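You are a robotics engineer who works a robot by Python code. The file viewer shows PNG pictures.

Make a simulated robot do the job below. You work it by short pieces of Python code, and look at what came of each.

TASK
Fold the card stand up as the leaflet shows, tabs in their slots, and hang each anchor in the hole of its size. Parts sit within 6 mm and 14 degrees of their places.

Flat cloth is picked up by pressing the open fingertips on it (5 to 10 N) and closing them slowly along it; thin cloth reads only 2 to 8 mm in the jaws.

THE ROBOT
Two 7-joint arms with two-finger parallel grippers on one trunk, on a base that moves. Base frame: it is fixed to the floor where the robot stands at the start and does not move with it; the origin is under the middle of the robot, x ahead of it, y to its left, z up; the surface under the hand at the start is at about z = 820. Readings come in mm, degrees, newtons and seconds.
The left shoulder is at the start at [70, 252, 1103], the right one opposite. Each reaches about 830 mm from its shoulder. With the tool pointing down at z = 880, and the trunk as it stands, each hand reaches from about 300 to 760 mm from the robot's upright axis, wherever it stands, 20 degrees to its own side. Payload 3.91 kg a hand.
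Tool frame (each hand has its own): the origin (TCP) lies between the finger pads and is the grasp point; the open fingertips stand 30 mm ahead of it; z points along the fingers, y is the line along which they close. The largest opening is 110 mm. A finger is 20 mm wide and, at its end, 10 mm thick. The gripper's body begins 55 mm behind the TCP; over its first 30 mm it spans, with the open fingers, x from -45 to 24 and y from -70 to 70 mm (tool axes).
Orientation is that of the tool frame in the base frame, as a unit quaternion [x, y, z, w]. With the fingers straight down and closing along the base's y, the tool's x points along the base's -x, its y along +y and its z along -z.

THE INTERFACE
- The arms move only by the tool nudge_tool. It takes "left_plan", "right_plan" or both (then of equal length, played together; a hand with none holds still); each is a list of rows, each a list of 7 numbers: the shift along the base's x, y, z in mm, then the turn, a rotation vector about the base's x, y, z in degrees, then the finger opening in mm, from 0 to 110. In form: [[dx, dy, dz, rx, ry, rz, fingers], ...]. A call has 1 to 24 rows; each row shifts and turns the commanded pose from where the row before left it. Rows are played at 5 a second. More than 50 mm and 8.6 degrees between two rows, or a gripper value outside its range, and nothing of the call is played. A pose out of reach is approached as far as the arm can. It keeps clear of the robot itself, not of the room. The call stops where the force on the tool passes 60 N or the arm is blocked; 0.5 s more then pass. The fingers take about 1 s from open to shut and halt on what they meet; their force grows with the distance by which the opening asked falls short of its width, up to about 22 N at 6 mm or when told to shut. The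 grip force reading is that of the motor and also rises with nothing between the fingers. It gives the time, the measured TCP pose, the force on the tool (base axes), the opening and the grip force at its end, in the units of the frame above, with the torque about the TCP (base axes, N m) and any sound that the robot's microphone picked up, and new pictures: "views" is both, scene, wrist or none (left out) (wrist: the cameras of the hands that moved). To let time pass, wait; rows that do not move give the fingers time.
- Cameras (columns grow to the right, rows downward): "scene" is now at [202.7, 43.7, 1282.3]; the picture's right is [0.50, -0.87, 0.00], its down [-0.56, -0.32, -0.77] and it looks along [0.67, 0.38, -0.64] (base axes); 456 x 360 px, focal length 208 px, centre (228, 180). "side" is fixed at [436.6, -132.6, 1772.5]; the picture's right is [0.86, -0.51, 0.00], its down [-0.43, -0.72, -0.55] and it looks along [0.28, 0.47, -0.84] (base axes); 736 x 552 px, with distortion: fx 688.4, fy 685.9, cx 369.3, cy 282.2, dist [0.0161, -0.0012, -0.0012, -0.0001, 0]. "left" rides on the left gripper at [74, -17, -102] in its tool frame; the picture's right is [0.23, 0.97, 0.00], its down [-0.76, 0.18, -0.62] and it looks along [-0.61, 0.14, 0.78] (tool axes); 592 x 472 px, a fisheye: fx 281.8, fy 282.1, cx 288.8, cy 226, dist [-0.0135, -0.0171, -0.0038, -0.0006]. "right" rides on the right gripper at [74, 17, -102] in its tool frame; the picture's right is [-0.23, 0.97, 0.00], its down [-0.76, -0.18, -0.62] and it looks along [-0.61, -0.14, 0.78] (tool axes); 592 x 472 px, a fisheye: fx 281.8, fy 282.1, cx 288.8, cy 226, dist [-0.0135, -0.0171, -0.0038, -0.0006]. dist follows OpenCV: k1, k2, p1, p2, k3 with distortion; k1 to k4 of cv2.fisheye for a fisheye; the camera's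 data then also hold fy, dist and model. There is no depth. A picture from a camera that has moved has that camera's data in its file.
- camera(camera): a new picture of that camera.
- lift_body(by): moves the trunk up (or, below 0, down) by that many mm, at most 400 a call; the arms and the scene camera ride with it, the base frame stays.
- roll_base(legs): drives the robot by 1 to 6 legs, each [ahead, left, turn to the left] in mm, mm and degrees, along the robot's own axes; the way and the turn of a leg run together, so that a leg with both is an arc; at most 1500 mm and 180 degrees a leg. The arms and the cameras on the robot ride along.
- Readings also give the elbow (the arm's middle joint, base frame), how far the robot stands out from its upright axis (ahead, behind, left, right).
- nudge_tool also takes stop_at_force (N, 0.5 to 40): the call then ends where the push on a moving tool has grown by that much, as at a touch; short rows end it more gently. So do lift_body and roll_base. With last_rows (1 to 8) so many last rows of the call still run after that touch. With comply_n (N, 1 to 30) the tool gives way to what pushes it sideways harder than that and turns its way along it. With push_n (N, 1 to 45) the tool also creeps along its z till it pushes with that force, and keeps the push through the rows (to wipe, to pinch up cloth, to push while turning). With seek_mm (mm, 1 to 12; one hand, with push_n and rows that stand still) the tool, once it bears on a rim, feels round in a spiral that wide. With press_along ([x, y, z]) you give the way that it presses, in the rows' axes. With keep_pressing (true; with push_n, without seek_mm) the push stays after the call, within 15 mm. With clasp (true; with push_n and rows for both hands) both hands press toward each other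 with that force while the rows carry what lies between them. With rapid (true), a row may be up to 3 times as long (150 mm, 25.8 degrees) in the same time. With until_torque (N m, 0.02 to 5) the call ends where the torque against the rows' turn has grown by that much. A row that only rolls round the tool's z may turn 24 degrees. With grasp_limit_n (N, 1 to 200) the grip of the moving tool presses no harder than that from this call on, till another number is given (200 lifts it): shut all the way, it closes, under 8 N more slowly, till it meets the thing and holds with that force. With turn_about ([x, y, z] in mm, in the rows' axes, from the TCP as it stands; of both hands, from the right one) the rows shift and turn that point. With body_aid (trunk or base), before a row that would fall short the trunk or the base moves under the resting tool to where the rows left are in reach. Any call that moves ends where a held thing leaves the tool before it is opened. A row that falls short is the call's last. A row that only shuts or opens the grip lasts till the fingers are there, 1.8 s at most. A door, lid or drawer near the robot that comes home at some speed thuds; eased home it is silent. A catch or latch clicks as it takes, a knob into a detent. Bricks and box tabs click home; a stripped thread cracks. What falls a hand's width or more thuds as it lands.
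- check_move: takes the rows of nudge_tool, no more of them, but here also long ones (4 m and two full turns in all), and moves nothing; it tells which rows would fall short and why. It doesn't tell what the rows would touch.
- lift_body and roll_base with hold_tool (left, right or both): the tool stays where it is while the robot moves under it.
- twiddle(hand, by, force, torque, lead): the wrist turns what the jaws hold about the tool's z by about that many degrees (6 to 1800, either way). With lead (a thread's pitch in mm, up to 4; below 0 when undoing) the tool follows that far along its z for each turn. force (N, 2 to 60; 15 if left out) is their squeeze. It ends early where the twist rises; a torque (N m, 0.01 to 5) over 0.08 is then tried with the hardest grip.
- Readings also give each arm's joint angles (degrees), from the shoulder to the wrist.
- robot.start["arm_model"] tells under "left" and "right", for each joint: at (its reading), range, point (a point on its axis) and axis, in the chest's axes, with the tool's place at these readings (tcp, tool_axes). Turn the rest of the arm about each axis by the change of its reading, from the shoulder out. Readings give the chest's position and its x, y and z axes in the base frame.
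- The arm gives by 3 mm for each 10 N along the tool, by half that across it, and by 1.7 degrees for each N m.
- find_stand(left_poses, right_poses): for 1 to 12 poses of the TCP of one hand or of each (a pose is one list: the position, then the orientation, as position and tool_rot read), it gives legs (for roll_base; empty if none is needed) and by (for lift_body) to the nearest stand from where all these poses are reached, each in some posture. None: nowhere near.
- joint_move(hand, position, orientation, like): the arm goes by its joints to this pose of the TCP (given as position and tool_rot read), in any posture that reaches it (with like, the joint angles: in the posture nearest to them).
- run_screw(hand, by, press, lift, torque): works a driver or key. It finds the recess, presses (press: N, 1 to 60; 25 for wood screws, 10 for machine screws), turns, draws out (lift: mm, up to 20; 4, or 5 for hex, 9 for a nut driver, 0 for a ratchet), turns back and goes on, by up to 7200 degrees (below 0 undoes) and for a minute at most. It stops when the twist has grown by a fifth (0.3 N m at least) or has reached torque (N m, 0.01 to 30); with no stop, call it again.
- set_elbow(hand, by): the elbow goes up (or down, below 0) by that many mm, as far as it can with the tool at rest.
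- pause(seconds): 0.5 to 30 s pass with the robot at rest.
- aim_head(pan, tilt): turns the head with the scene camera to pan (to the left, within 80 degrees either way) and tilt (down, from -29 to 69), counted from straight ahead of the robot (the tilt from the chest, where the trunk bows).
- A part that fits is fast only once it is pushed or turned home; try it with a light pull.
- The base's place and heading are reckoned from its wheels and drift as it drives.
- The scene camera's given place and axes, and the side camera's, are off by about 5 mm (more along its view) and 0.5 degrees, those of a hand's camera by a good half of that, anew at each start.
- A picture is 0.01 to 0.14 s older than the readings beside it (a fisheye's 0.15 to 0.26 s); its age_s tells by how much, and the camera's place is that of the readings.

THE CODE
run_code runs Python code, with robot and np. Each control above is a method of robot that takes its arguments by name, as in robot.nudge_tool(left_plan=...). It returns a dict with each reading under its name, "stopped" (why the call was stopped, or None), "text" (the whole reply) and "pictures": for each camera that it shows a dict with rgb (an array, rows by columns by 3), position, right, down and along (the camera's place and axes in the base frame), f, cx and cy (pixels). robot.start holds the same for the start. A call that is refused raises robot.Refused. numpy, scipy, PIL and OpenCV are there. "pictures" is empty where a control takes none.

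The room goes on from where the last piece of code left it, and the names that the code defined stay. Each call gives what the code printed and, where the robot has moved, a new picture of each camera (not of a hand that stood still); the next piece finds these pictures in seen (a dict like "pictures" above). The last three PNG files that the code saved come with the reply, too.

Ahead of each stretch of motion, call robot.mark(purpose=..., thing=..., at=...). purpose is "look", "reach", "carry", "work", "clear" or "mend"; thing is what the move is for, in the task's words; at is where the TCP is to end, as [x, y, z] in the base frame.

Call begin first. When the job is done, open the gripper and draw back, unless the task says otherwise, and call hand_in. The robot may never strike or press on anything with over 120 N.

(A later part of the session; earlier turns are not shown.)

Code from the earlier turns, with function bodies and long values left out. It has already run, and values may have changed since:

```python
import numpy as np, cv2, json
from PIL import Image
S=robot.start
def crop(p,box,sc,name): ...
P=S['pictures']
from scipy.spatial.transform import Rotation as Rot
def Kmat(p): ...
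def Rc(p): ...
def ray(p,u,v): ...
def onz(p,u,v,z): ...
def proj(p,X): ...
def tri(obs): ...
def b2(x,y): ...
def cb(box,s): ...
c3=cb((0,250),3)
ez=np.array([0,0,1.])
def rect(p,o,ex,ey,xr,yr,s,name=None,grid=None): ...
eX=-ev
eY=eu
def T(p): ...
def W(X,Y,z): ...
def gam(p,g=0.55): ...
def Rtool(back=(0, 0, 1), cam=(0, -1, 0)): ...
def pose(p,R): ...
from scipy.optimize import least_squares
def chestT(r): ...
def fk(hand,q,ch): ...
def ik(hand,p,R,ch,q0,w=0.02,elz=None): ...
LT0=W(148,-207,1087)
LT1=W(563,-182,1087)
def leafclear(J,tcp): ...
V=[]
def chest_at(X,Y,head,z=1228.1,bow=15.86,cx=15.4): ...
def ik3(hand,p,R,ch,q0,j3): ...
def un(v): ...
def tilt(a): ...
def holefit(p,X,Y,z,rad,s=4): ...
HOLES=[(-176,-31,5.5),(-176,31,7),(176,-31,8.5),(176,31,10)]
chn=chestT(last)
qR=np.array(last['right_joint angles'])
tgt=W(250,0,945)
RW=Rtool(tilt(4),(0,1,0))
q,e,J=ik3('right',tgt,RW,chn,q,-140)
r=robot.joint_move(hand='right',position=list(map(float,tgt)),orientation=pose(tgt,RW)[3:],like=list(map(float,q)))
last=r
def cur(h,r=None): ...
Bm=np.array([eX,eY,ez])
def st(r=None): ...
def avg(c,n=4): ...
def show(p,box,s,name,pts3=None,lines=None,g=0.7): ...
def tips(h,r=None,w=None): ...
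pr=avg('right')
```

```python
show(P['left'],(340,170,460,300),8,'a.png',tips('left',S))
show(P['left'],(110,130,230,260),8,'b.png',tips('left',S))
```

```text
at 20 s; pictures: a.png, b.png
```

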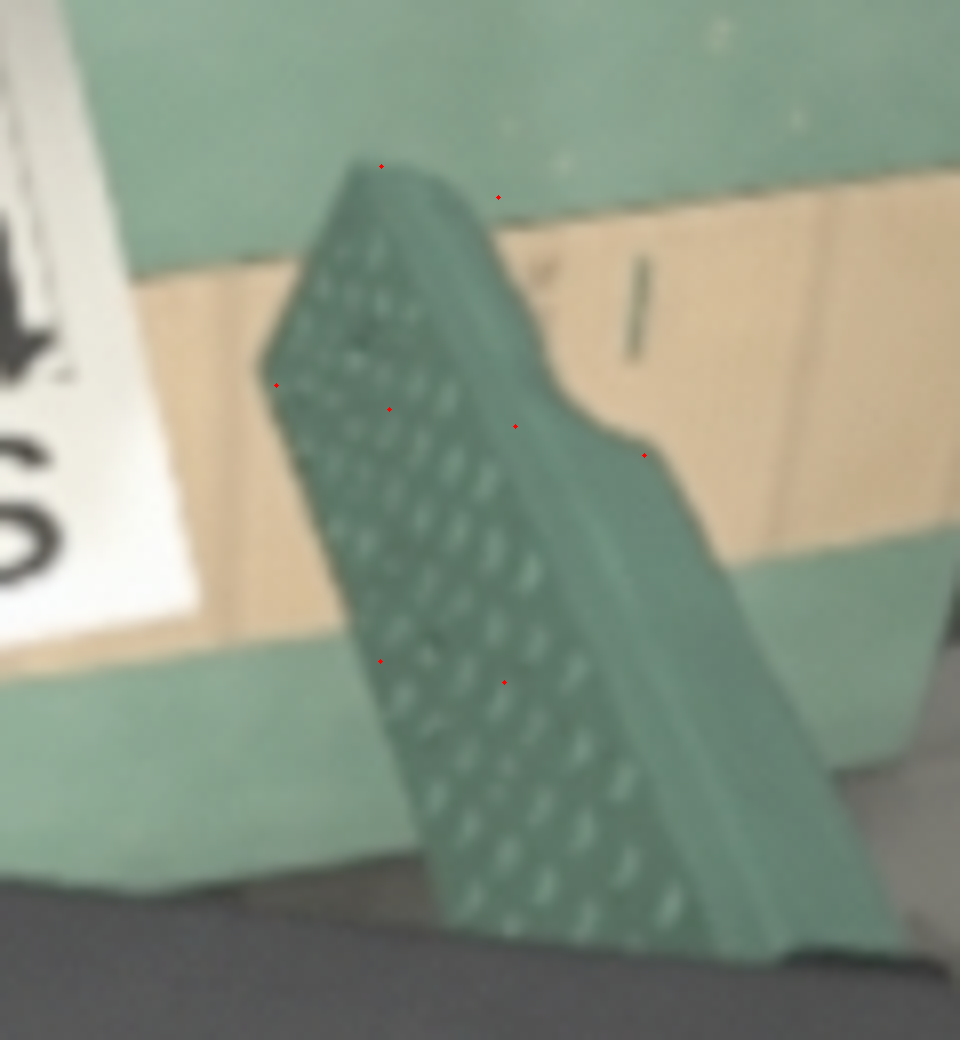

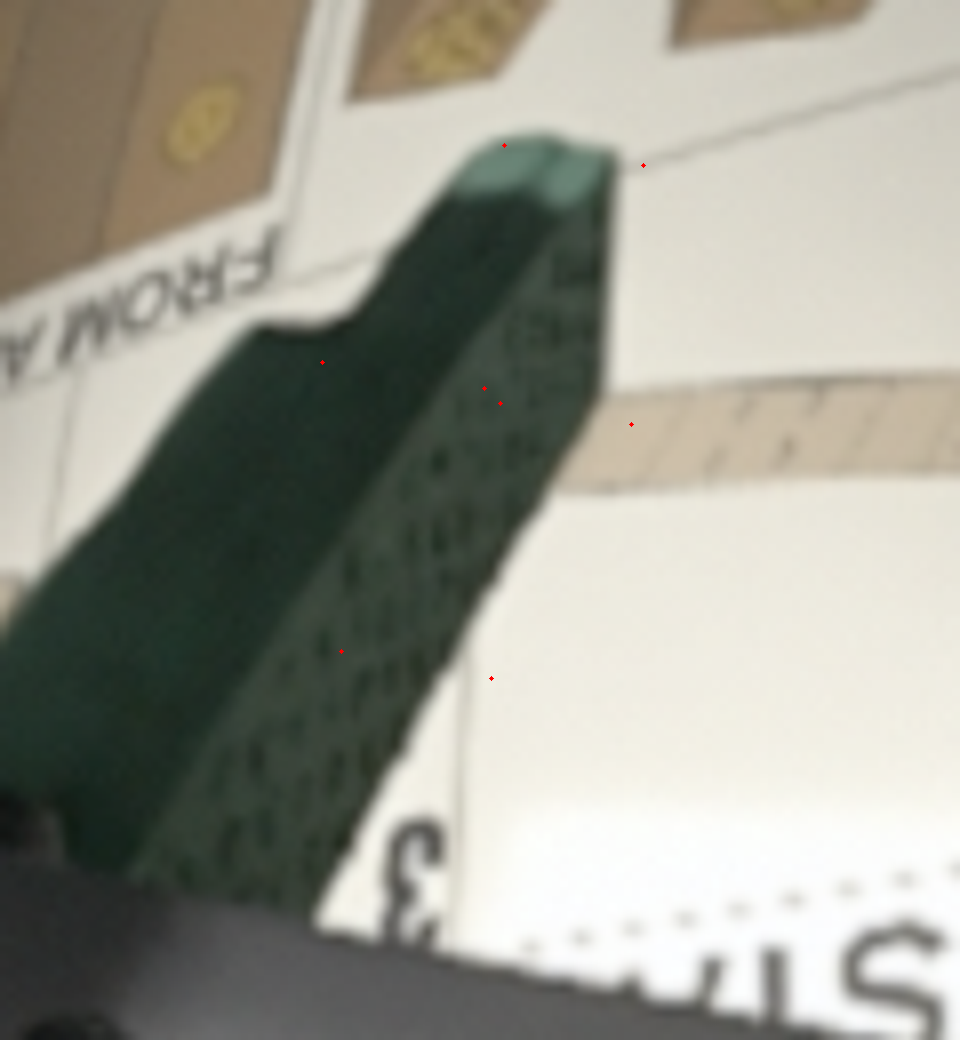

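```python
from scipy.spatial.transform import Slerp
from scipy.interpolate import PchipInterpolator
CMD={h:[*cur(h),110.] for h in ('left','right')}
def sync(h):
    p,R=cur(h); CMD[h][0]=p; CMD[h][1]=R
def tipP(X,Y,z,R,off=(0,0,30)): return W(X,Y,z)-R@np.array(off,float)
def path(h,wps,n=None,vmax=42,amax=7.5,ease=True):
    K=[CMD[h]]+[list(w) for w in wps]
    d=[max(np.linalg.norm(b[0]-a[0])/vmax,np.degrees(Rot.from_matrix(b[1]@a[1].T).magnitude())/amax,1e-3) for a,b in zip(K[:-1],K[1:])]
    s=np.concatenate([[0],np.cumsum(d)])
    if n is None: n=int(np.ceil(s[-1]*1.12+(1.4 if ease else 0)))
    v=np.ones(n)
    if ease and n>=4: v[0]=v[-1]=.4; v[1]=v[-2]=.85
    t=np.clip(np.cumsum(v)/v.sum()*s[-1],0,s[-1])
    Pp=PchipInterpolator(s,np.array([k[0] for k in K])@Bm.T)(t)@Bm
    Rs=Slerp(s,Rot.from_matrix([k[1] for k in K]))(t).as_matrix()
    ws=np.interp(t,s,[k[2] for k in K])
    return [[p,R,w] for p,R,w in zip(Pp,Rs,ws)]
def rows(h,seq):
    p0,R0_,_=CMD[h]; out=[]
    for p,R,w in seq:
        out.append([*map(float,p-p0),*map(float,np.degrees(Rot.from_matrix(R@R0_.T).as_rotvec())),float(np.clip(w,0,110))]); p0,R0_=p,R
    return out
def play(left=None,right=None,check=False,quiet=False,**kw):
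    global last
    a={}
    if left: a['left_plan']=rows('left',left)
    if right: a['right_plan']=rows('right',right)
    if check: 
        t=robot.check_move(**a)['text']; print('check:',t); return t=='every row is in reach'
    last=robot.nudge_tool(**a,**kw)
    for h,sq in (('left',left),('right',right)):
        if sq:
            CMD[h]=list(sq[-1])
            if last['stopped'] or 'push_n' in kw or 'comply_n' in kw: sync(h)
    if not quiet: st()
    return last
RLh=Rtool(tilt(-43),(0,-1,0))
sq=path('left',[(tipP(105,0,885,RLh),RLh,0)]); print(len(sq))
if play(left=sq,check=True):
    robot.mark(purpose="reach",thing="card, to hold it down",at=list(map(float,tipP(161,0,832,RLh))))
    play(left=sq)
```

```text
13
check: every row is in reach
t 22.8 stopped None
L tcp [ 85.8  -0.6 908.1] tip [106.3  -0.8 886.1] back [-0.681  0.005  0.732] F [ 0.6 -0.1 -0.4] M [0.02 0.   0.03] w 0.0 17.0 q [ 90.  16. -96.  72. 111. -42.  40.]
R tcp [250.2  -0.4 945.1] tip [248.1  -0.3 915.2] back [ 0.069 -0.002  0.998] F [-0.4 -0.9 -0.4] M [ 0.01 -0.02  0.  ] w 110.2 0.0 q [ 126.   28. -139.   88.  -63.   51.   43.]
R elbow [ 423.6 -200.7 1306.2] leaf [214, 160, 195] chest [73.3, 390.1, 1228.8]
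  * left joints allow a turn about the tool's z of [210.0, -160.0]
at 23 s; pictures: scene, left, side
```

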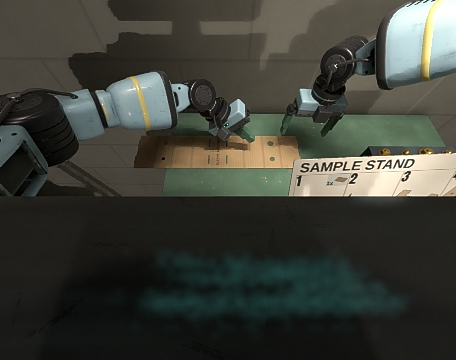

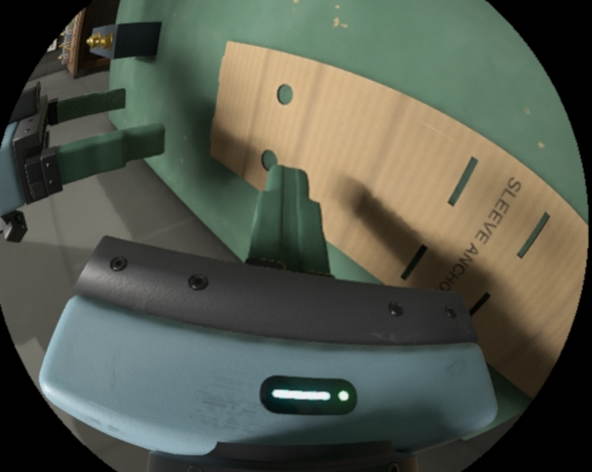

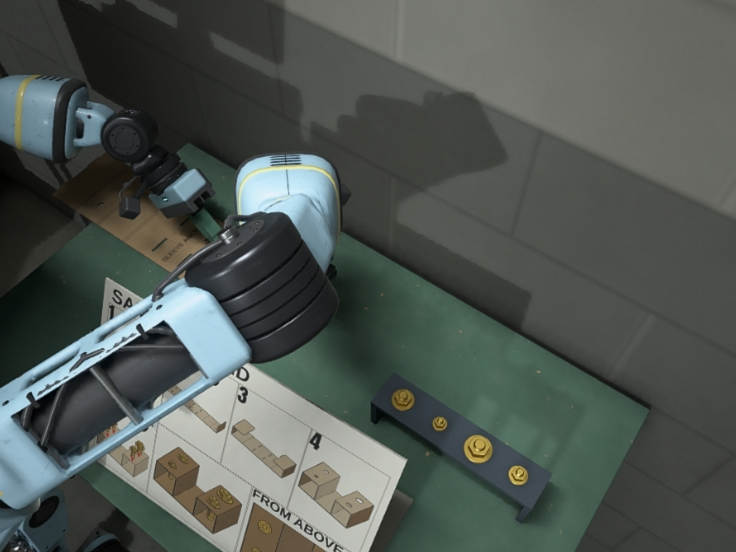

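```python
V.append(dict(seen)); pl=avg('left')
def slotfit(p,X,Y,z,s=4):
    im=rect(p,W(X,Y,z),eX,eY,(-16,16),(-28,28),s).astype(float)
    f=(im[...,0]-im[...,1]*0.6)
    k=np.zeros((int(41*s)|1,int(13*s)|1),np.float32); cy,cx=k.shape[0]//2,k.shape[1]//2
    yy,xx=np.mgrid[:k.shape[0],:k.shape[1]]; k[:]=np.clip(np.maximum(abs(xx-cx)-2.3*s,abs(yy-cy)-16.6*s)+.5,0,1)
    m=cv2.matchTemplate(f.astype(np.float32),k,cv2.TM_CCOEFF_NORMED); _,mx,_,loc=cv2.minMaxLoc(m)
    Xh=X-16+(loc[0]+cx)/s; Yh=Y-28+(loc[1]+cy)/s
    return proj(p,W(Xh,Yh,z))[0],(Xh,Yh,round(mx,2))
views=[('scene',V[-3]['scene']),('left',V[-3]['left']),('right',V[-3]['right']),('right',pr),('left',pl),('side',P['side'])]
OBS=[]
for c,p in views:
    for X,Y,rad in HOLES:
        uv,inf=holefit(p,X-(8 if c=='side' else 0),Y,827,rad)
        if inf[2]>0.74: OBS.append((c,p,'h',np.sign(X),np.sign(Y),uv))
        print(inf,end=' ')
    for X in (-28.5,28.5):
        for Y in (-33.5,33.5):
            uv,inf=slotfit(p,X-(8 if c=='side' else 0),Y,827)
            if inf[2]>0.74: OBS.append((c,p,'s',np.sign(X),np.sign(Y),uv))
            print(inf,end=' ')
    print(c)
CAL={c:np.zeros(6) for c in ('scene','left','right','side')}
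def fix(p,c,d=None):
    d=CAL[c] if d is None else d; q=dict(p); R=Rc(p)
    q['position']=np.array(p['position'])+R@d[:3]; R2=R@Rot.from_rotvec(np.radians(d[3:])).as_matrix()
    q['right'],q['down'],q['along']=R2.T; return q
FING=[('right',(10,55.1,30),cb((340,130),8)(324,174)),('right',(-10,55.1,30),cb((340,130),8)(335,408)),('right',(10,-55.1,30),cb((110,170),8)(603,182)),('right',(-10,-55.1,30),cb((110,170),8)(702,385)),
      ('left',(10,55.1,30),cb((340,170),8)(356,158)),('left',(-10,55.1,30),cb((340,170),8)(256,368)),('left',(10,-55.1,30),cb((110,130),8)(619,151)),('left',(-10,-55.1,30),cb((110,130),8)(607,392))]
CN=['scene','left','right','side']
def res(x):
    d={c:x[6*i:6*i+6] for i,c in enumerate(CN)}; X0,Y0,z0,yaw,hx,hy,sx,sy,fw=x[24:]; e=[]
    ca,sa=np.cos(np.radians(yaw)),np.sin(np.radians(yaw))
    for c,p,t,a,b,uv in OBS:
        u,v=(a*hx,b*hy) if t=='h' else (a*sx,b*sy)
        e+=list((proj(fix(p,c,d[c]),W(X0+ca*u-sa*v,Y0+sa*u+ca*v,z0))[0]-uv)/0.6)
    for c,pt,uv in FING:
        p0,R_=cur(c,S); e+=list((proj(fix(P[c],c,d[c]),p0+R_@(np.array(pt)*[fw/10,1,1]))[0]-uv)/0.6)
    for c in CN:
        k=1 if c in('scene','side') else .55
        e+=list(d[c][:3]/(np.array([5,5,7])*k*(2 if c=='side' else 1)))+list(d[c][3:]/(.5*k))
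    return np.array(e)
s=least_squares(res,np.r_[np.zeros(24),0,0,826,0,175,31,28.5,33.5,10],loss='soft_l1')
for i,c in enumerate(CN): CAL[c]=s.x[6*i:6*i+6]; print(c,np.round(CAL[c],2).tolist())
print(np.round(s.x[24:],2).tolist()); print(s.fun*.6)
```

```text
(-177.0, -30.5, 0.76) (-177.25, 31.25, 0.81) (171.75, -30.0, 0.88) (171.25, 31.0, 0.88) (-30.75, -31.25, 0.83) (-31.25, 35.5, 0.77) (26.25, -31.25, 0.84) (25.75, 35.0, 0.87) scene
(-175.0, -30.25, 0.89) (-174.75, 31.75, 0.88) (176.75, -31.25, 0.89) (177.0, 30.0, 0.89) (-28.0, -32.5, 0.85) (-27.5, 36.25, 0.78) (30.0, -32.75, 0.84) (30.25, 35.5, 0.8) left
(-171.25, -31.5, 0.89) (-172.0, 30.25, 0.89) (181.0, -29.5, 0.9) (180.5, 31.75, 0.91) (-24.25, -33.25, 0.86) (-24.75, 35.75, 0.79) (33.5, -32.75, 0.87) (33.25, 36.0, 0.81) right
(-176.5, -33.0, 0.76) (-177.25, 28.0, 0.83) (171.75, -30.75, 0.94) (171.75, 30.0, 0.95) (-31.0, -35.0, 0.9) (-31.25, 31.5, 0.91) (26.0, -34.75, 0.91) (25.75, 31.75, 0.91) right
(-188.5, -43.5, 0.0) (-179.5, 25.25, 0.22) (175.0, -28.75, 0.94) (175.0, 32.5, 0.55) (-27.0, -31.25, 0.95) (-26.75, 35.75, 0.69) (30.0, -31.5, 0.96) (30.0, 35.5, 0.8) left
(-184.75, -29.5, 0.88) (-184.5, 31.5, 0.89) (166.5, -28.0, 0.92) (166.5, 33.5, 0.92) (-38.5, -31.75, 0.9) (-38.5, 36.0, 0.89) (19.0, -31.0, 0.9) (19.0, 36.25, 0.91) side
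scene [1.08, 0.68, -4.47, -0.07, 0.16, 0.03]
left [1.22, 1.37, 0.29, 0.18, 0.27, -0.55]
right [5.99, -0.69, -1.18, 0.05, -0.39, 0.29]
side [6.16, 6.89, -2.81, -0.02, 0.03, 0.21]
[0.25, 0.76, 826.22, 0.01, 175.97, 30.55, 28.63, 33.46, 9.27]
[-0.1 -0.3 -0.1 -0.1  0.1 -0.2  0.2 -0.1 -0.1  0.2  0.   0.2 -0.1  0.2  0.   0.1 -0.4  1.1 -0.4  0.6  0.3 -0.   0.1 -0.1 -0.1  0.   0.  -0.9  0.4  0.   0.3
 -0.7  0.   0.4 -0.1  0.   0.8  0.5  0.7  0.4 -0.   0.4 -0.2 -0.7  0.3  0.3  0.2 -0.7 -0.2 -0.  -0.   0.1 -0.1 -0.5 -0.7 -0.5 -0.3 -0.2 -0.3 -0.1 -0.5 -0.3
 -0.6 -0.2 -1.6 -2.4  0.7 -0.4  0.3 -1.  -0.4 -0.7  0.  -0.2 -0.1 -0.4  0.2 -0.1 -0.1 -0.   0.4  0.1 -0.1  0.3  0.   0.2 -0.2  0.2 -0.9 -0.3  0.1  0.2  1.2
  0.8  1.3  0.2 -0.2  1.4 -0.   0.6  0.3  0.4  0.1  0.4  0.1  0.1 -0.4 -0.1  0.2  0.   0.3  0.3  0.   0.4  0.6 -1.2  1.3 -0.1 -0.2  0.1 -0.9  0.6  0.4  0.4
 -0.1 -0.   0.   0.3]
at 23 s; pictures: none, as the robot has not moved
```

```python
C0=W(0.25,0.76,0)
def padR(X,Y,z,a,w,up=0):
    # pose of right hand with outer pad point (up mm above its tip edge) at X,Y,z
    R=Rtool(tilt(a),(0,1,0)); sg=np.sign(R[:,1]@eX)
    return [W(X,Y,z)-R@np.array([0,sg*w/2,30-up]),R,w]
sl=path('left',[(tipP(162,0,838,RLh),RLh,0)],n=6)
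sr=path('right',[padR(270,0,834,6,38)],n=6)
if play(left=sl,right=sr,check=True):
    robot.mark(purpose="reach",thing="card and its right end flap",at=list(map(float,sr[-1][0])))
    play(left=sl,right=sr)
```

```text
check: every row is in reach
t 24.5 stopped None
L tcp [140.9   0.6 859.1] tip [161.3   0.5 837.1] back [-0.68   0.003  0.733] F [ 0.2 -0.6 -0.2] M [-0.01  0.    0.01] w 0.0 17.0 q [ 84.   4. -96.  57. 111. -41.  35.]
R tcp [253.2   1.2 865.7] tip [250.2   1.2 835.8] back [ 0.098 -0.     0.995] F [ 0.4 -0.3 -0.7] M [0.02 0.   0.01] w 38.1 0.0 q [ 108.   33. -124.   82.  -78.   54.   44.]
R elbow [ 443.9 -200.3 1215.5] leaf [129, 93, 198] chest [73.2, 390.1, 1228.8]
  * left joints allow a turn about the tool's z of [210.0, -160.0]
  * right joints allow a turn about the tool's z of [130.0, -210.0]
at 24 s; pictures: scene, right, left, side
```

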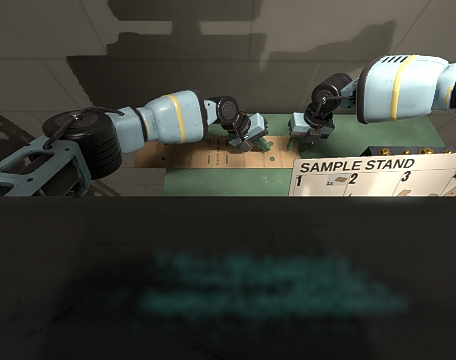

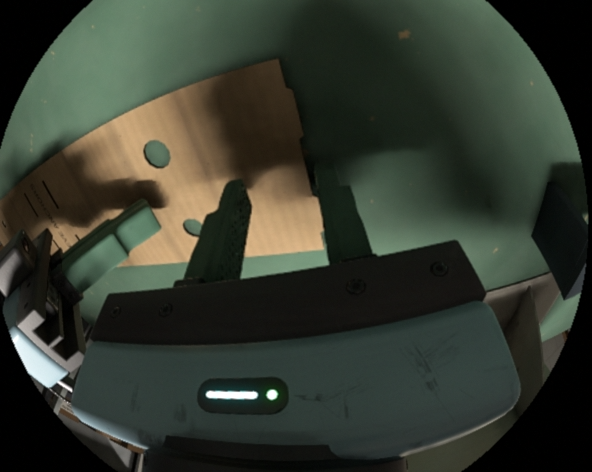

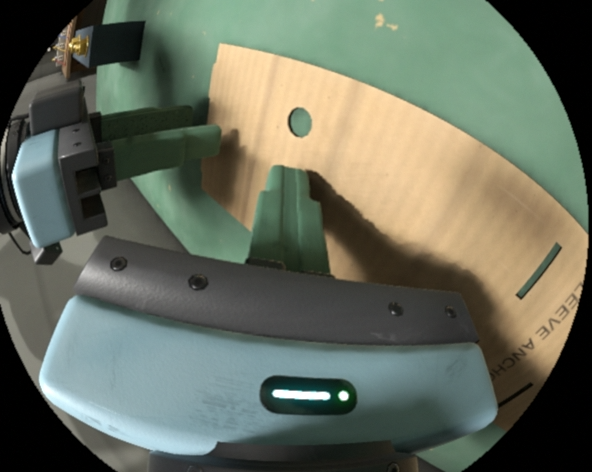

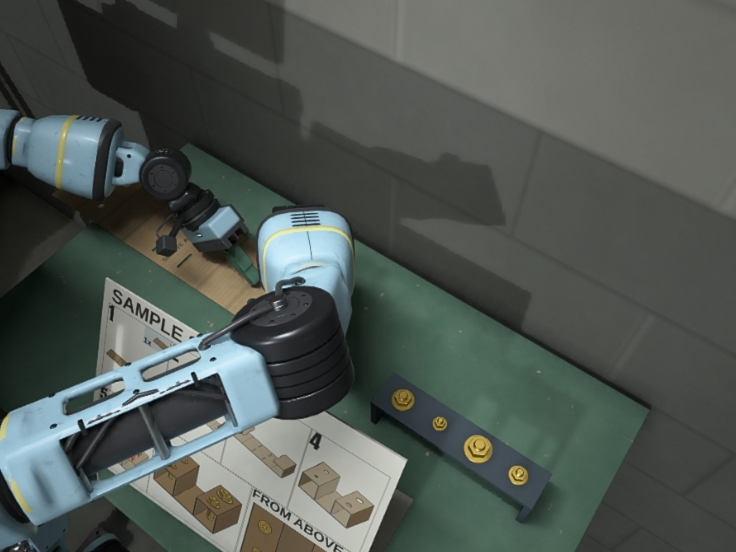

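```python
V.append(dict(seen))
p,R,J=fk('right',last['right_joint angles'],chestT(last))
ax=un(J[5]-J[3]); u1=un(np.cross(ax,J[3]-J[1])); u2=np.cross(ax,u1)
lines=[[J[3],J[5]],[LT0,LT1]]
for t in (0.35,0.7):
    c=J[3]+(J[5]-J[3])*t
    lines.append([c+60*(np.cos(a)*u1+np.sin(a)*u2) for a in np.linspace(0,2*np.pi,25)])
show(fix(seen['side'],'side'),(150,170,450,470),3,'a.png',lines=lines)
show(fix(seen['scene'],'scene'),(256,20,456,200),5,'b.png',lines=lines)
for c,p_,uv in (('TL',[(fix(P['side'],'side'),*c3(318,83)),(fix(seen['scene'],'scene'),294.5,158.5)],0),):
    X,e=tri(p_); print(T(X),e,T(LT0))
for X,z,a in ((266,824,6),(258,850,12),(240,860,20),(215,850,20),(215,850,30),(204,835,-25),(140,860,0)):
    pp,RR,_=padR(X,0,z,a,30)
    for j3 in (-118,-124,-140):
        q,e,Jk=ik3('right',pp,RR,chestT(last),np.array(last['right_joint angles']),j3); print(X,z,a,j3,leafclear(Jk,pp),end=' | ')
    print()
```

```text
[ 148.  -205.8 1088.7] [0.6496408764924945, 0.6496408764924241] [ 138.8 -204.3 1087. ]
266 824 6 -118 [109, 77, 200] | 266 824 6 -124 [123, 87, 200] | 266 824 6 -140 [159, 111, 200] | 
258 850 12 -118 [125, 89, 195] | 258 850 12 -124 [139, 99, 195] | 258 850 12 -140 [175, 121, 195] | 
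240 860 20 -118 [128, 89, 194] | 240 860 20 -124 [141, 98, 194] | 240 860 20 -140 [177, 121, 194] | 
215 850 20 -118 [120, 87, 197] | 215 850 20 -124 [134, 97, 197] | 215 850 20 -140 [171, 120, 197] | 
215 850 30 -118 [115, 73, 197] | 215 850 30 -124 [127, 83, 197] | 215 850 30 -140 [161, 107, 197] | 
204 835 -25 -118 [91, 86, 216] | 204 835 -25 -124 [105, 97, 216] | 204 835 -25 -140 [139, 117, 216] | 
140 860 0 -118 [128, 117, 204] | 140 860 0 -124 [144, 127, 204] | 140 860 0 -140 [179, 147, 204] |
at 24 s; pictures: a.png, b.png
```

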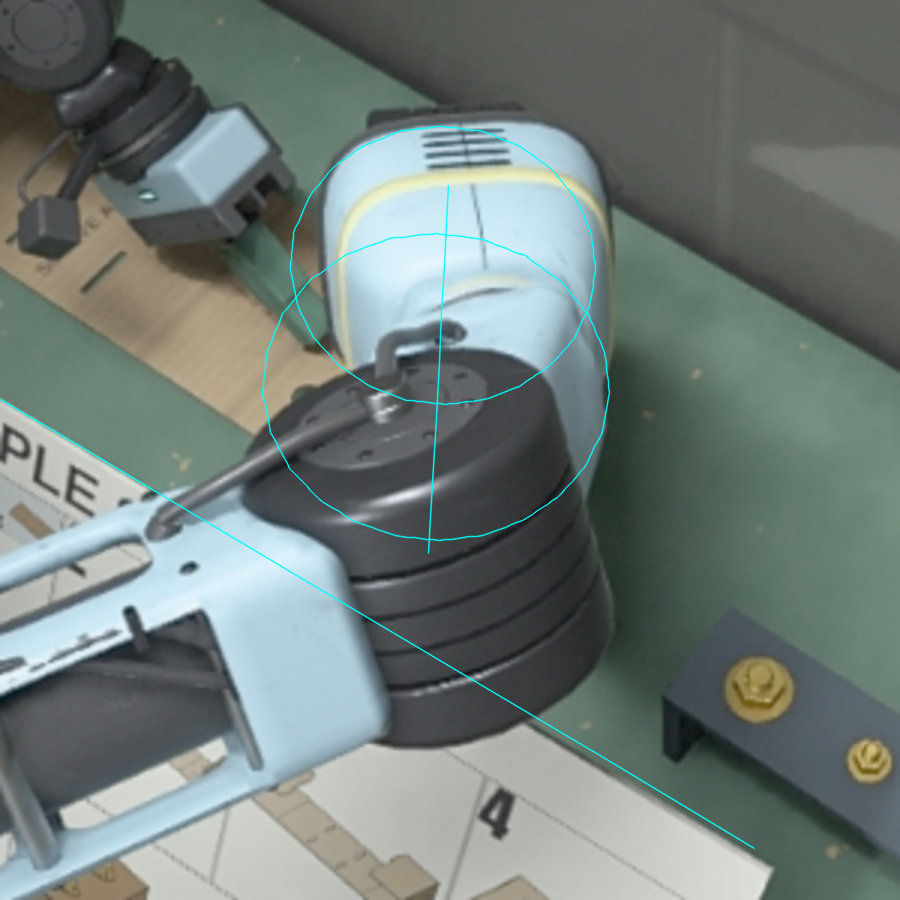

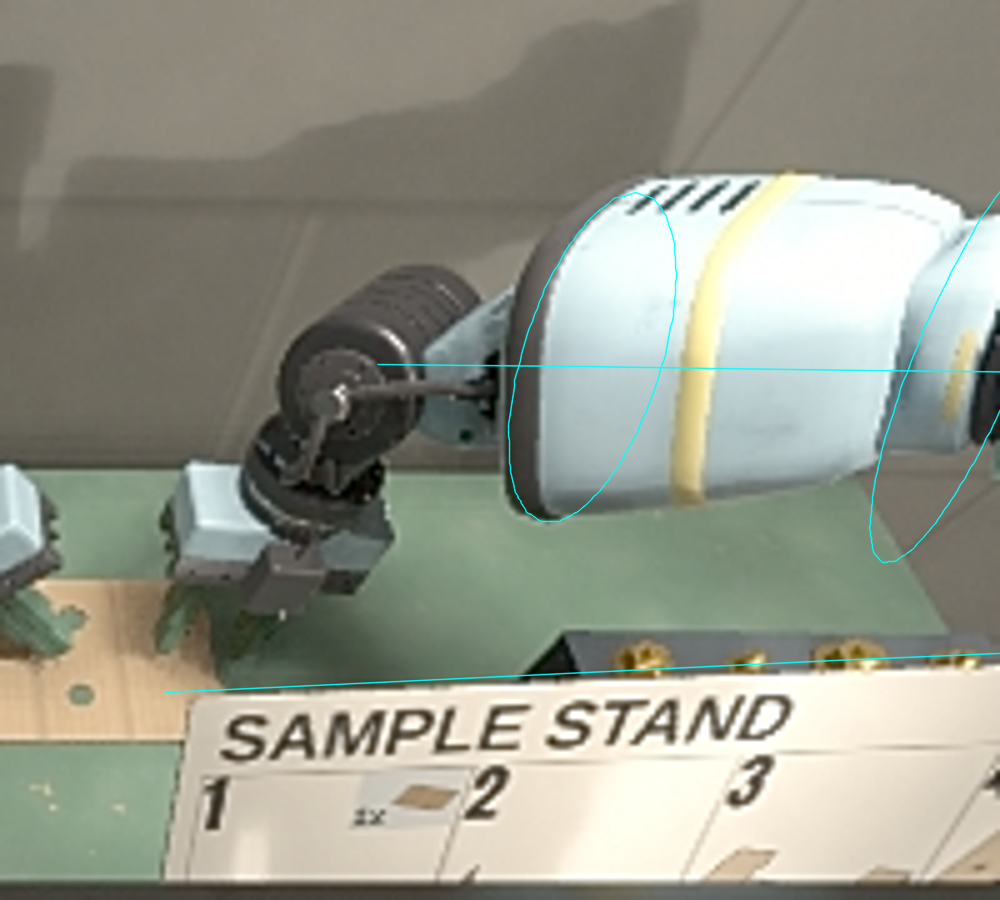

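```python
LT0=W(148,-206,1088); LT1=W(563,-181,1088); LB0=W(157,-354,824); LB1=W(572,-331,824)
LP=np.array([(LT0*(1-a)+LT1*a)*(1-b)+(LB0*(1-a)+LB1*a)*b for a in np.linspace(0,1,42) for b in np.linspace(0,1,16)])
def leafclear(J,tcp):
    ts=np.linspace(0,1,21); dd=lambda a,b:np.array([np.linalg.norm(LP-(a+(b-a)*t),axis=1).min() for t in ts])
    return [int((dd(J[1],J[3])-68).min()),int((dd(J[3],J[5])-np.interp(ts,[0,.15,.35,.55,.75,.8,1],[70,50,48,68,68,45,48])).min()),int((dd(J[5],tcp)-70).min())]
def still(h,n,w=None): return [[CMD[h][0],CMD[h][1],CMD[h][2] if w is None else w]]*n
robot.mark(purpose="work",thing="card, held down",at=list(map(float,tipP(162,0,831,RLh))))
r=play(left=still('left',4),push_n=16,press_along=[0,0,-1],keep_pressing=True); print(r['text'][-400:])
sr=path('right',[padR(270,0,822.5,6,38)],n=10,ease=False)
robot.mark(purpose="reach",thing="right end flap",at=list(map(float,sr[-1][0])))
r=play(right=sr,stop_at_force=2.5); print(r['text'][-400:])
def padpos(h='right',up=0,r=None):
    r=r or last; p,R=cur(h,r); sg=np.sign(R[:,1]@eX)*(1 if h=='right' else -1)
    return T(p+R@np.array([0,sg*r[h+'_grip_width']/2,30-up]))
print(padpos())
```

```text
t 25.6 stopped None
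L tcp [140.6   1.  848.3] tip [161.2   1.  826.6] back [-0.689 -0.001  0.725] F [-2.3 -0.2 16.7] M [-0.03 -0.14 -0.04] w 0.0 16.5 q [ 82.   3. -94.  54. 111. -41.  32.]
R tcp [251.9  -1.2 865.1] tip [249.   -1.2 835.2] back [ 0.098 -0.     0.995] F [0.4 0.4 0.8] M [-0.02 -0.01  0.01] w 38.1 0.0 q [ 107.   33. -124.   82.  -78.   54.   44.]
R elbow [ 441.5 -201.9 1215.5] leaf [60, 40, 129] chest [70.7, 390.5, 1229.2]
  * left_mean force [-1.03, 1.34, 8.03]
  * left_still pressing with 16
  * right_mean force [-0.11, 0.0, 0.0]
  * left joints allow a turn about the tool's z of [200.0, -160.0]
, 53.7, 44.1]
right_elbow: [526.5, 140.6, 1216.9]
left joints allow a turn about the tool's z of: [200.0, -160.0]
trunk travel left (down, up): [-477.0, 37.0]
robot x, y, heading: [63.4, 379.6, 23.8]
stands out: [627.0, 280.0, 315.0, 492.0]
chest position: [70.7, 390.5, 1229.2]
chest axes: [[0.8808, 0.3886, -0.2706], [-0.4037, 0.9149, -0.0005], [0.2473, 0.1097, 0.9627]]
head pan, tilt: [0.0, 62.0]
t 28.7 stopped None
L tcp [140.6   1.  848.4] tip [161.2   1.  826.6] back [-0.687 -0.     0.726] F [-1.9 -0.9 15.1] M [-0.02 -0.14 -0.05] w 0.0 17.3 q [ 82.   3. -94.  54. 111. -41.  32.]
R tcp [252.9   0.4 855.1] tip [249.9   0.4 825.2] back [ 0.098 -0.     0.995] F [-1.  -0.6 -0.2] M [ 0.01 -0.02  0.02] w 38.1 0.1 q [ 106.   32. -124.   81.  -78.   53.   44.]
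R elbow [ 440.  -201.3 1208.4] leaf [53, 35, 131] chest [70.8, 390.5, 1229.0]
  * left_still pressing with 16
  * right joints allow a turn about the tool's z of [130.0, -210.0]
, 52.9, 43.7]
right_elbow: [527.1, 140.6, 1206.8]
right joints allow a turn about the tool's z of: [130.0, -210.0]
trunk travel left (down, up): [-477.0, 37.0]
robot x, y, heading: [63.4, 379.6, 23.8]
stands out: [627.0, 280.0, 315.0, 490.0]
chest position: [70.8, 390.5, 1229.0]
chest axes: [[0.8807, 0.3884, -0.2712], [-0.4037, 0.9149, -0.0004], [0.248, 0.1099, 0.9625]]
head pan, tilt: [0.0, 62.0]
[268.9   0.4 823.4]
at 29 s; pictures: scene, right, left, side
```

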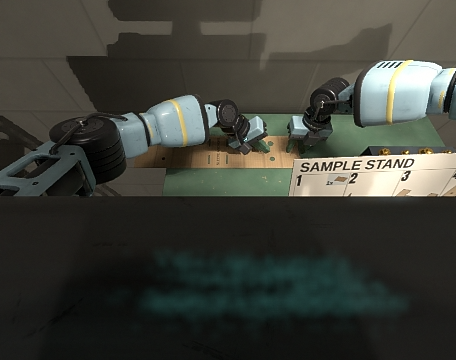

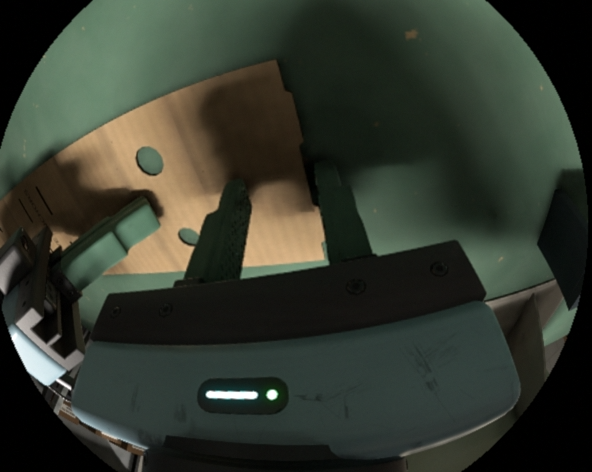

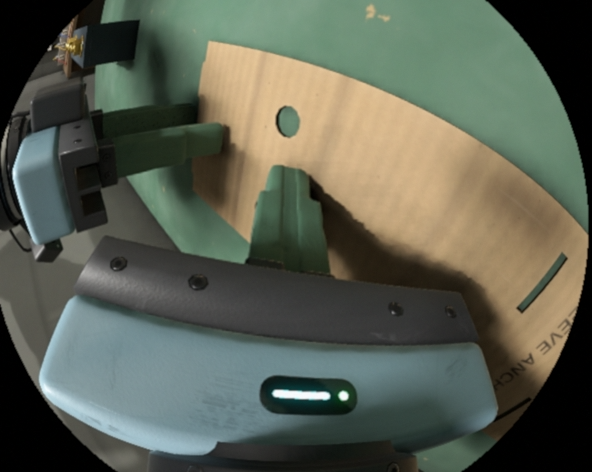

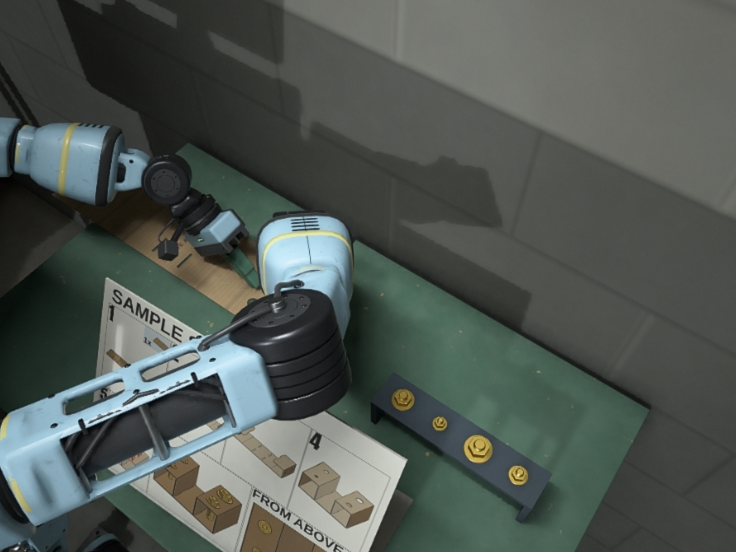

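```python
V.append(dict(seen))
sr=path('right',[padR(270,0,817.5,6,38)],n=10,ease=False)
r=play(right=sr,stop_at_force=2.0); print(r['text'][:300])
print(padpos())
show(fix(avg('right'),'right'),(200,120,400,270),6,'a.png',g=0.5)
show(fix(avg('left'),'left'),(140,70,340,220),6,'b.png',g=0.5)
```

```text
t 30.2 stopped stopped in row 5 (right hand): the force on the tool changed by as much as was asked; the commanded pose now lies on the row's line, as far along as the tool got
L tcp [140.6   1.  848.4] tip [161.2   1.  826.7] back [-0.689 -0.001  0.724] F [-3.3 -0.4 14.7] M [-0.04 -0.11 -0.02] w 0.0 17.4 q [ 82.   3. -94.  54. 111. -41.  32.]
R tcp [254.1   1.3 852.4] tip [251.2   1.3 822.5] back [ 0.098 -0.     0.995] F [-0.9  0.4  1.3] M [-0.02  0.03  0.02] w 38.2 0.1 q [ 106.   32. -124.   80.  -78.   53.   44.]
R elbow [ 438.8 -200.8 1207.4] leaf [52, 35, 133] chest [70.7, 390.6, 1229.0]
  * left_still pressing with 16
  * right joints allow a turn about the tool's z of [130.0, -210.0]
  * stopped in row 5 (right hand) the force on the tool changed by as much as was asked; the commanded pose now lies on the row's line, as far along as the tool got
clock: 30.2
left_position: [589.1, 497.9, 848.4]
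left_tool_rot: [-0.187, 0.909, -0.363, 0.077]
left_contact_force: [-1.7, 2.9, 14.7]
left_still pressing with: 16
left_moment: [-0.12, -0.01, -0.02]
left_grip_width: 0.0
left_grasp_force: 17.4
left_joint angles: [82.5, 3.2, -94.5, 54.5, 111.2, -41.0, 3
[270.2   1.3 820.7]
at 30 s; pictures: scene, side, a.png, b.png
```

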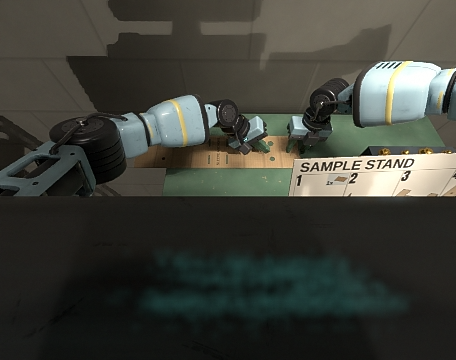

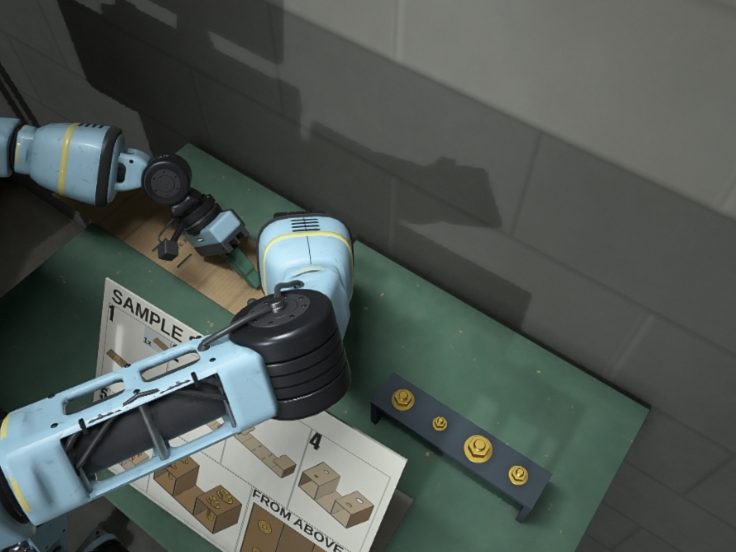

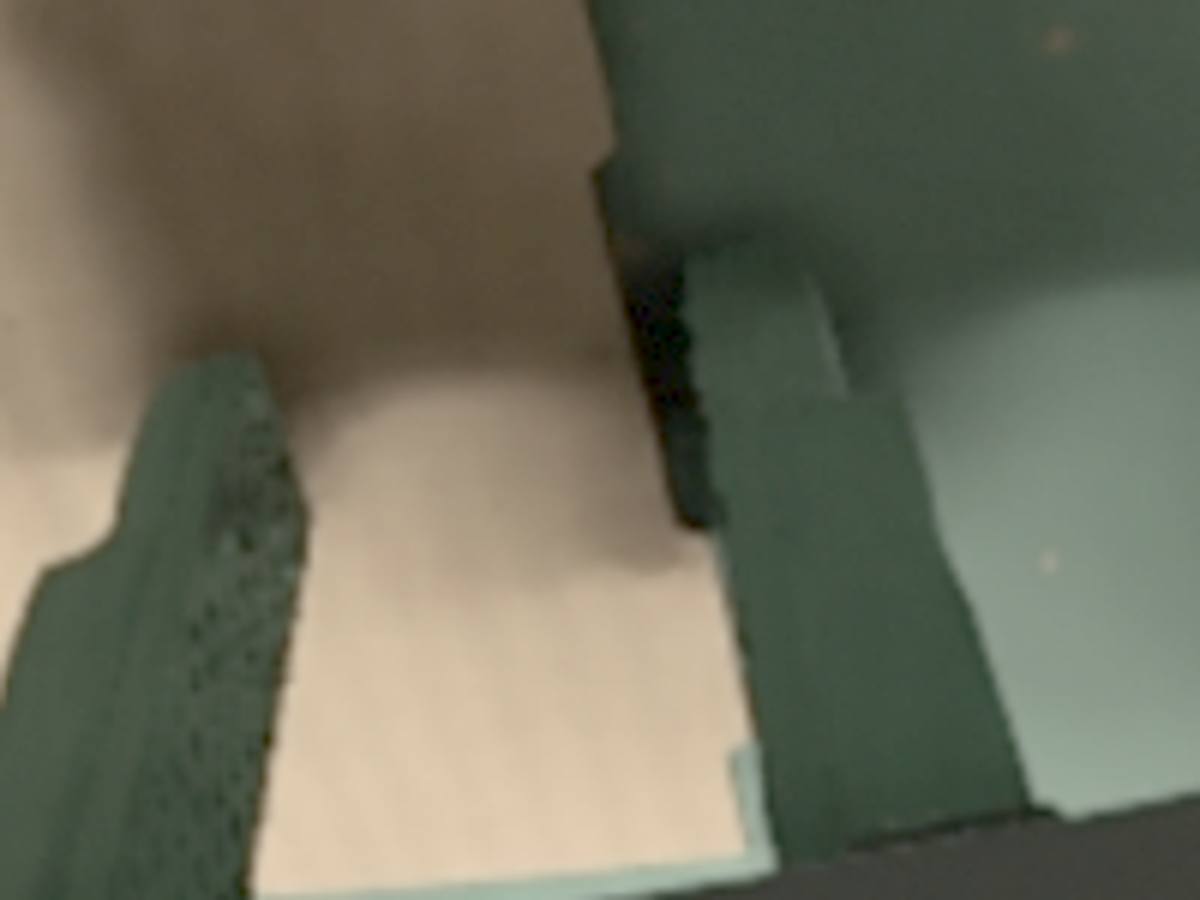

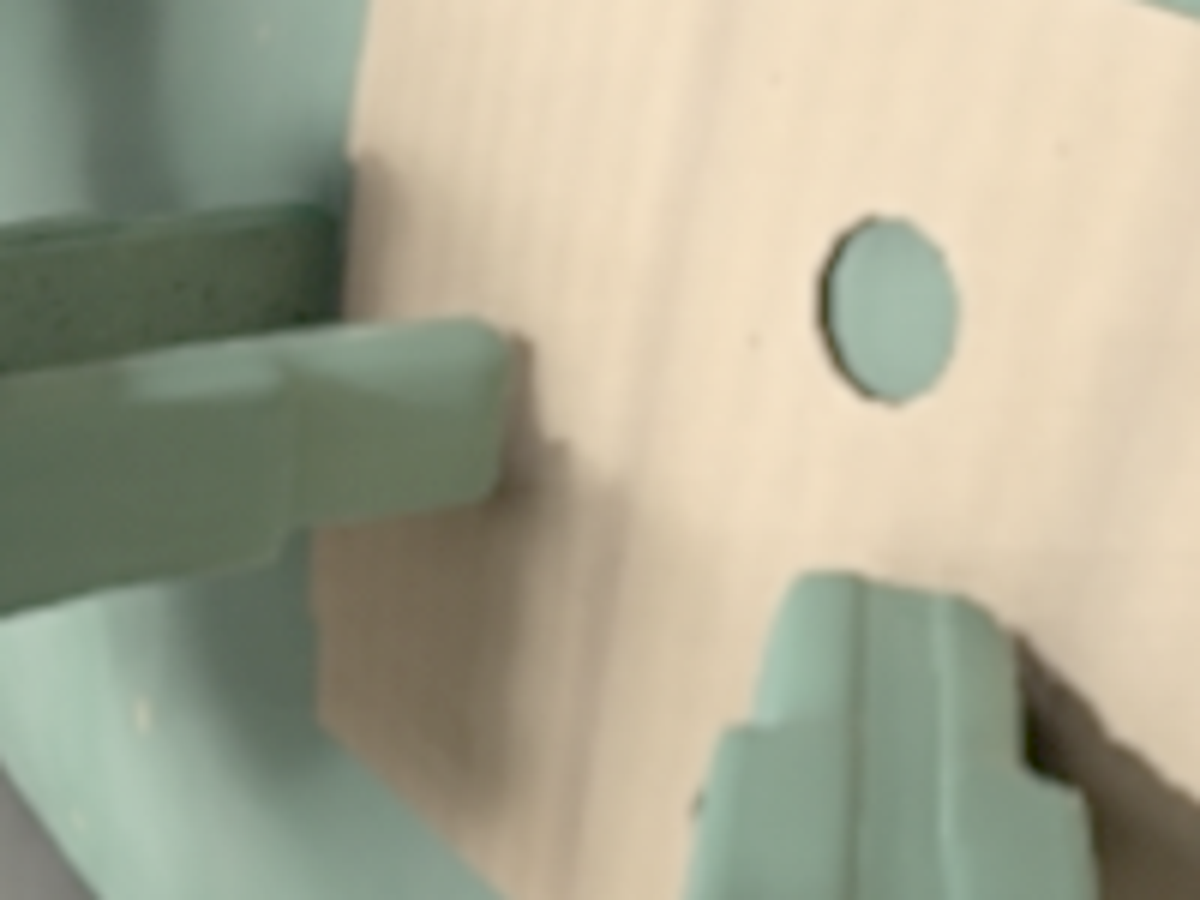

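```python
robot.mark(purpose="work",thing="right end flap (step 2)",at=list(map(float,padR(262,0,836,6,38)[0])))
r=play(right=still('right',5),push_n=5,press_along=list(map(float,-eX))); print(padpos())
show(fix(avg('right'),'right'),(200,120,400,270),6,'a.png',g=0.5)
```

```text
t 31.6 stopped None
L tcp [140.7   0.9 848.4] tip [161.2   1.  826.6] back [-0.686 -0.002  0.727] F [-3.5 -0.6 15.5] M [-0.02 -0.15 -0.02] w 0.0 17.4 q [ 82.   3. -94.  54. 111. -41.  32.]
R tcp [247.   -0.6 853.4] tip [244.1  -0.6 823.5] back [0.096 0.    0.995] F [4.3 0.5 1.8] M [ 0.   -0.17 -0.01] w 38.7 1.8 q [ 106.   31. -124.   80.  -79.   53.   44.]
R elbow [ 434.6 -198.6 1206.9] leaf [51, 36, 133] chest [70.8, 390.2, 1229.0]
  * left_mean force [-1.83, 2.42, 15.52]
  * left_still pressing with 16
  * right_mean force [0.29, -1.14, 0.9]
  * right joints allow a turn about the tool's z of [130.0, -210.0]
[263.3  -0.7 821.7]
at 32 s; pictures: scene, right, side, a.png
```

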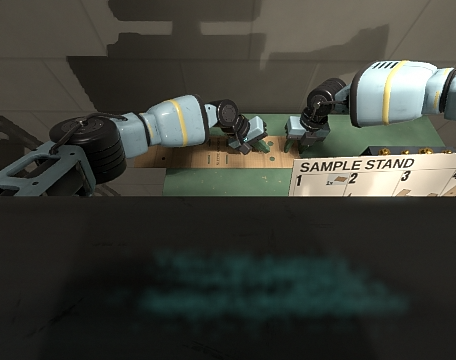

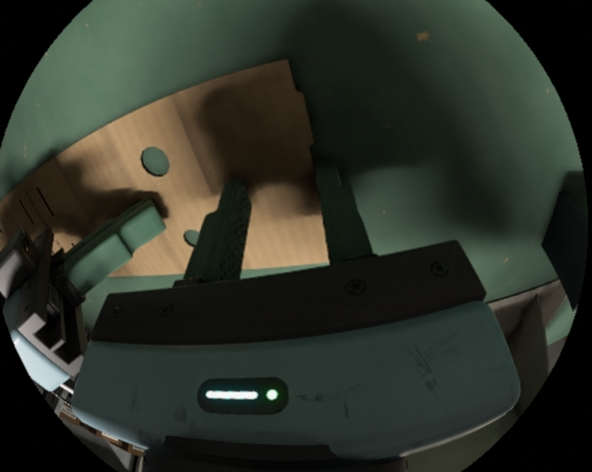

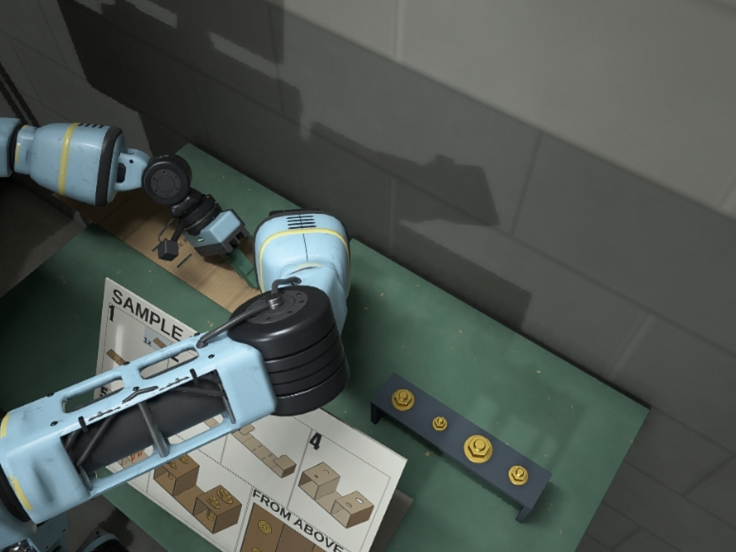

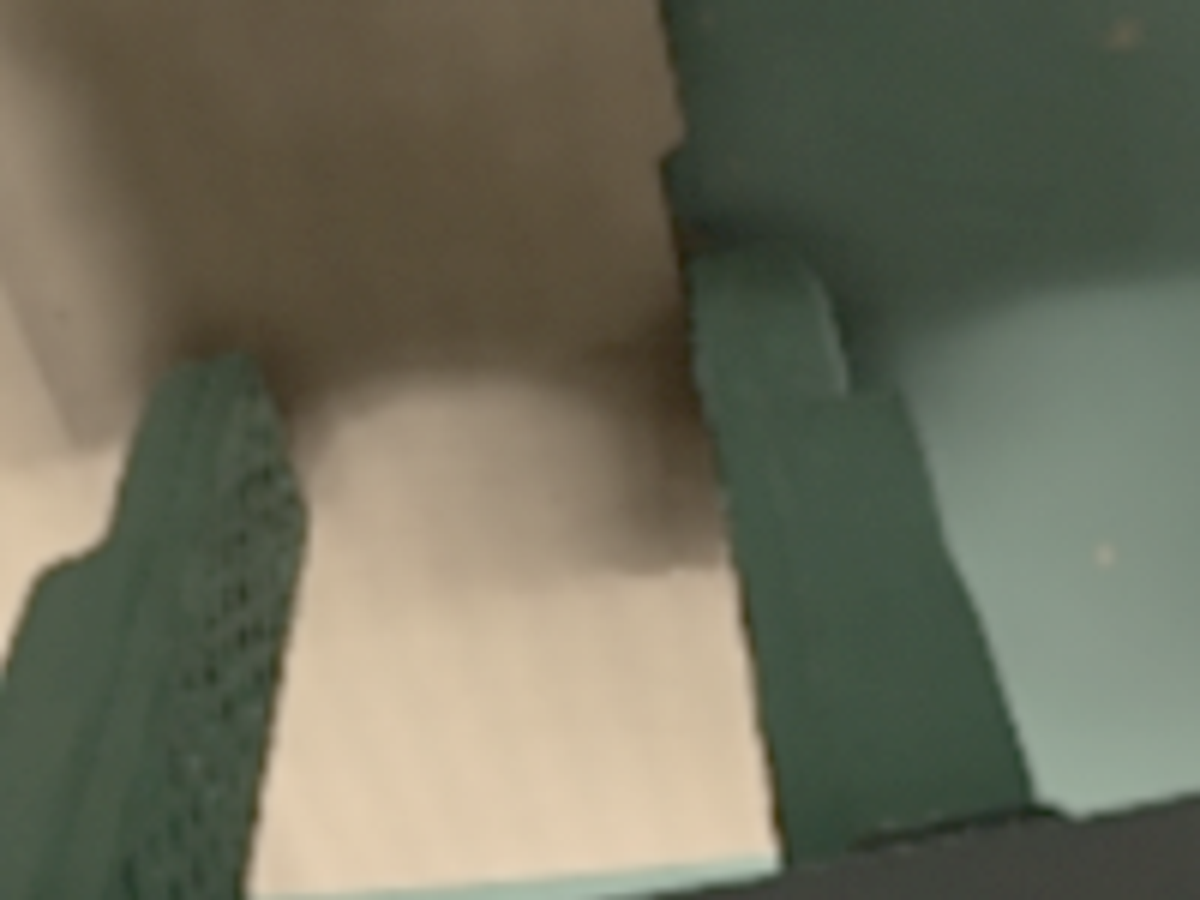

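```python
def rel(h,ds,w=None):
    p,R,w0=CMD[h]; out=[]
    for d in ds: out.append([p+np.array(d,float)@Bm,R,w0 if w is None else w])
    return out
r=play(right=rel('right',[(0,0,-1.3),(0,0,-1.3)]),quiet=True); print(padpos(),Bm@r['right_contact_force'])
if (Bm@r['right_contact_force'])[0]>2.5:
    ds=[(-(61-np.sqrt(61**2-max(z-1,0)**2))-0.03*z,0,z) for z in (1.5,3,5,8,11,14,17)]
    r=play(right=rel('right',ds)); print(padpos())
show(fix(avg('right'),'right'),(150,30,400,290),4,'a.png',g=0.5)
show(fix(avg('left'),'left'),(100,20,340,240),5,'b.png',g=0.6)
```

```text
[263.4  -0.8 821.6] [ 3.5 -1.6  3.6]
t 33.7 stopped None
L tcp [140.7   0.9 848.5] tip [161.2   1.  826.7] back [-0.686 -0.002  0.727] F [-2.4 -2.  15.1] M [-0.05 -0.16  0.01] w 0.0 17.3 q [ 82.   3. -94.  54. 111. -41.  32.]
R tcp [244.2   1.  868.4] tip [241.    1.  838.6] back [0.106 0.    0.994] F [ 0.2 -0.6  1.1] M [ 0.02 -0.01  0.02] w 38.0 0.0 q [ 107.   32. -123.   82.  -78.   54.   45.]
R elbow [ 437.7 -199.8 1215.5] leaf [60, 42, 130] chest [70.8, 390.5, 1229.0]
  * left_still pressing with 16
  * right joints allow a turn about the tool's z of [130.0, -210.0]
[259.9   1.  836.6]
at 34 s; pictures: scene, right, side, a.png, b.png
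```

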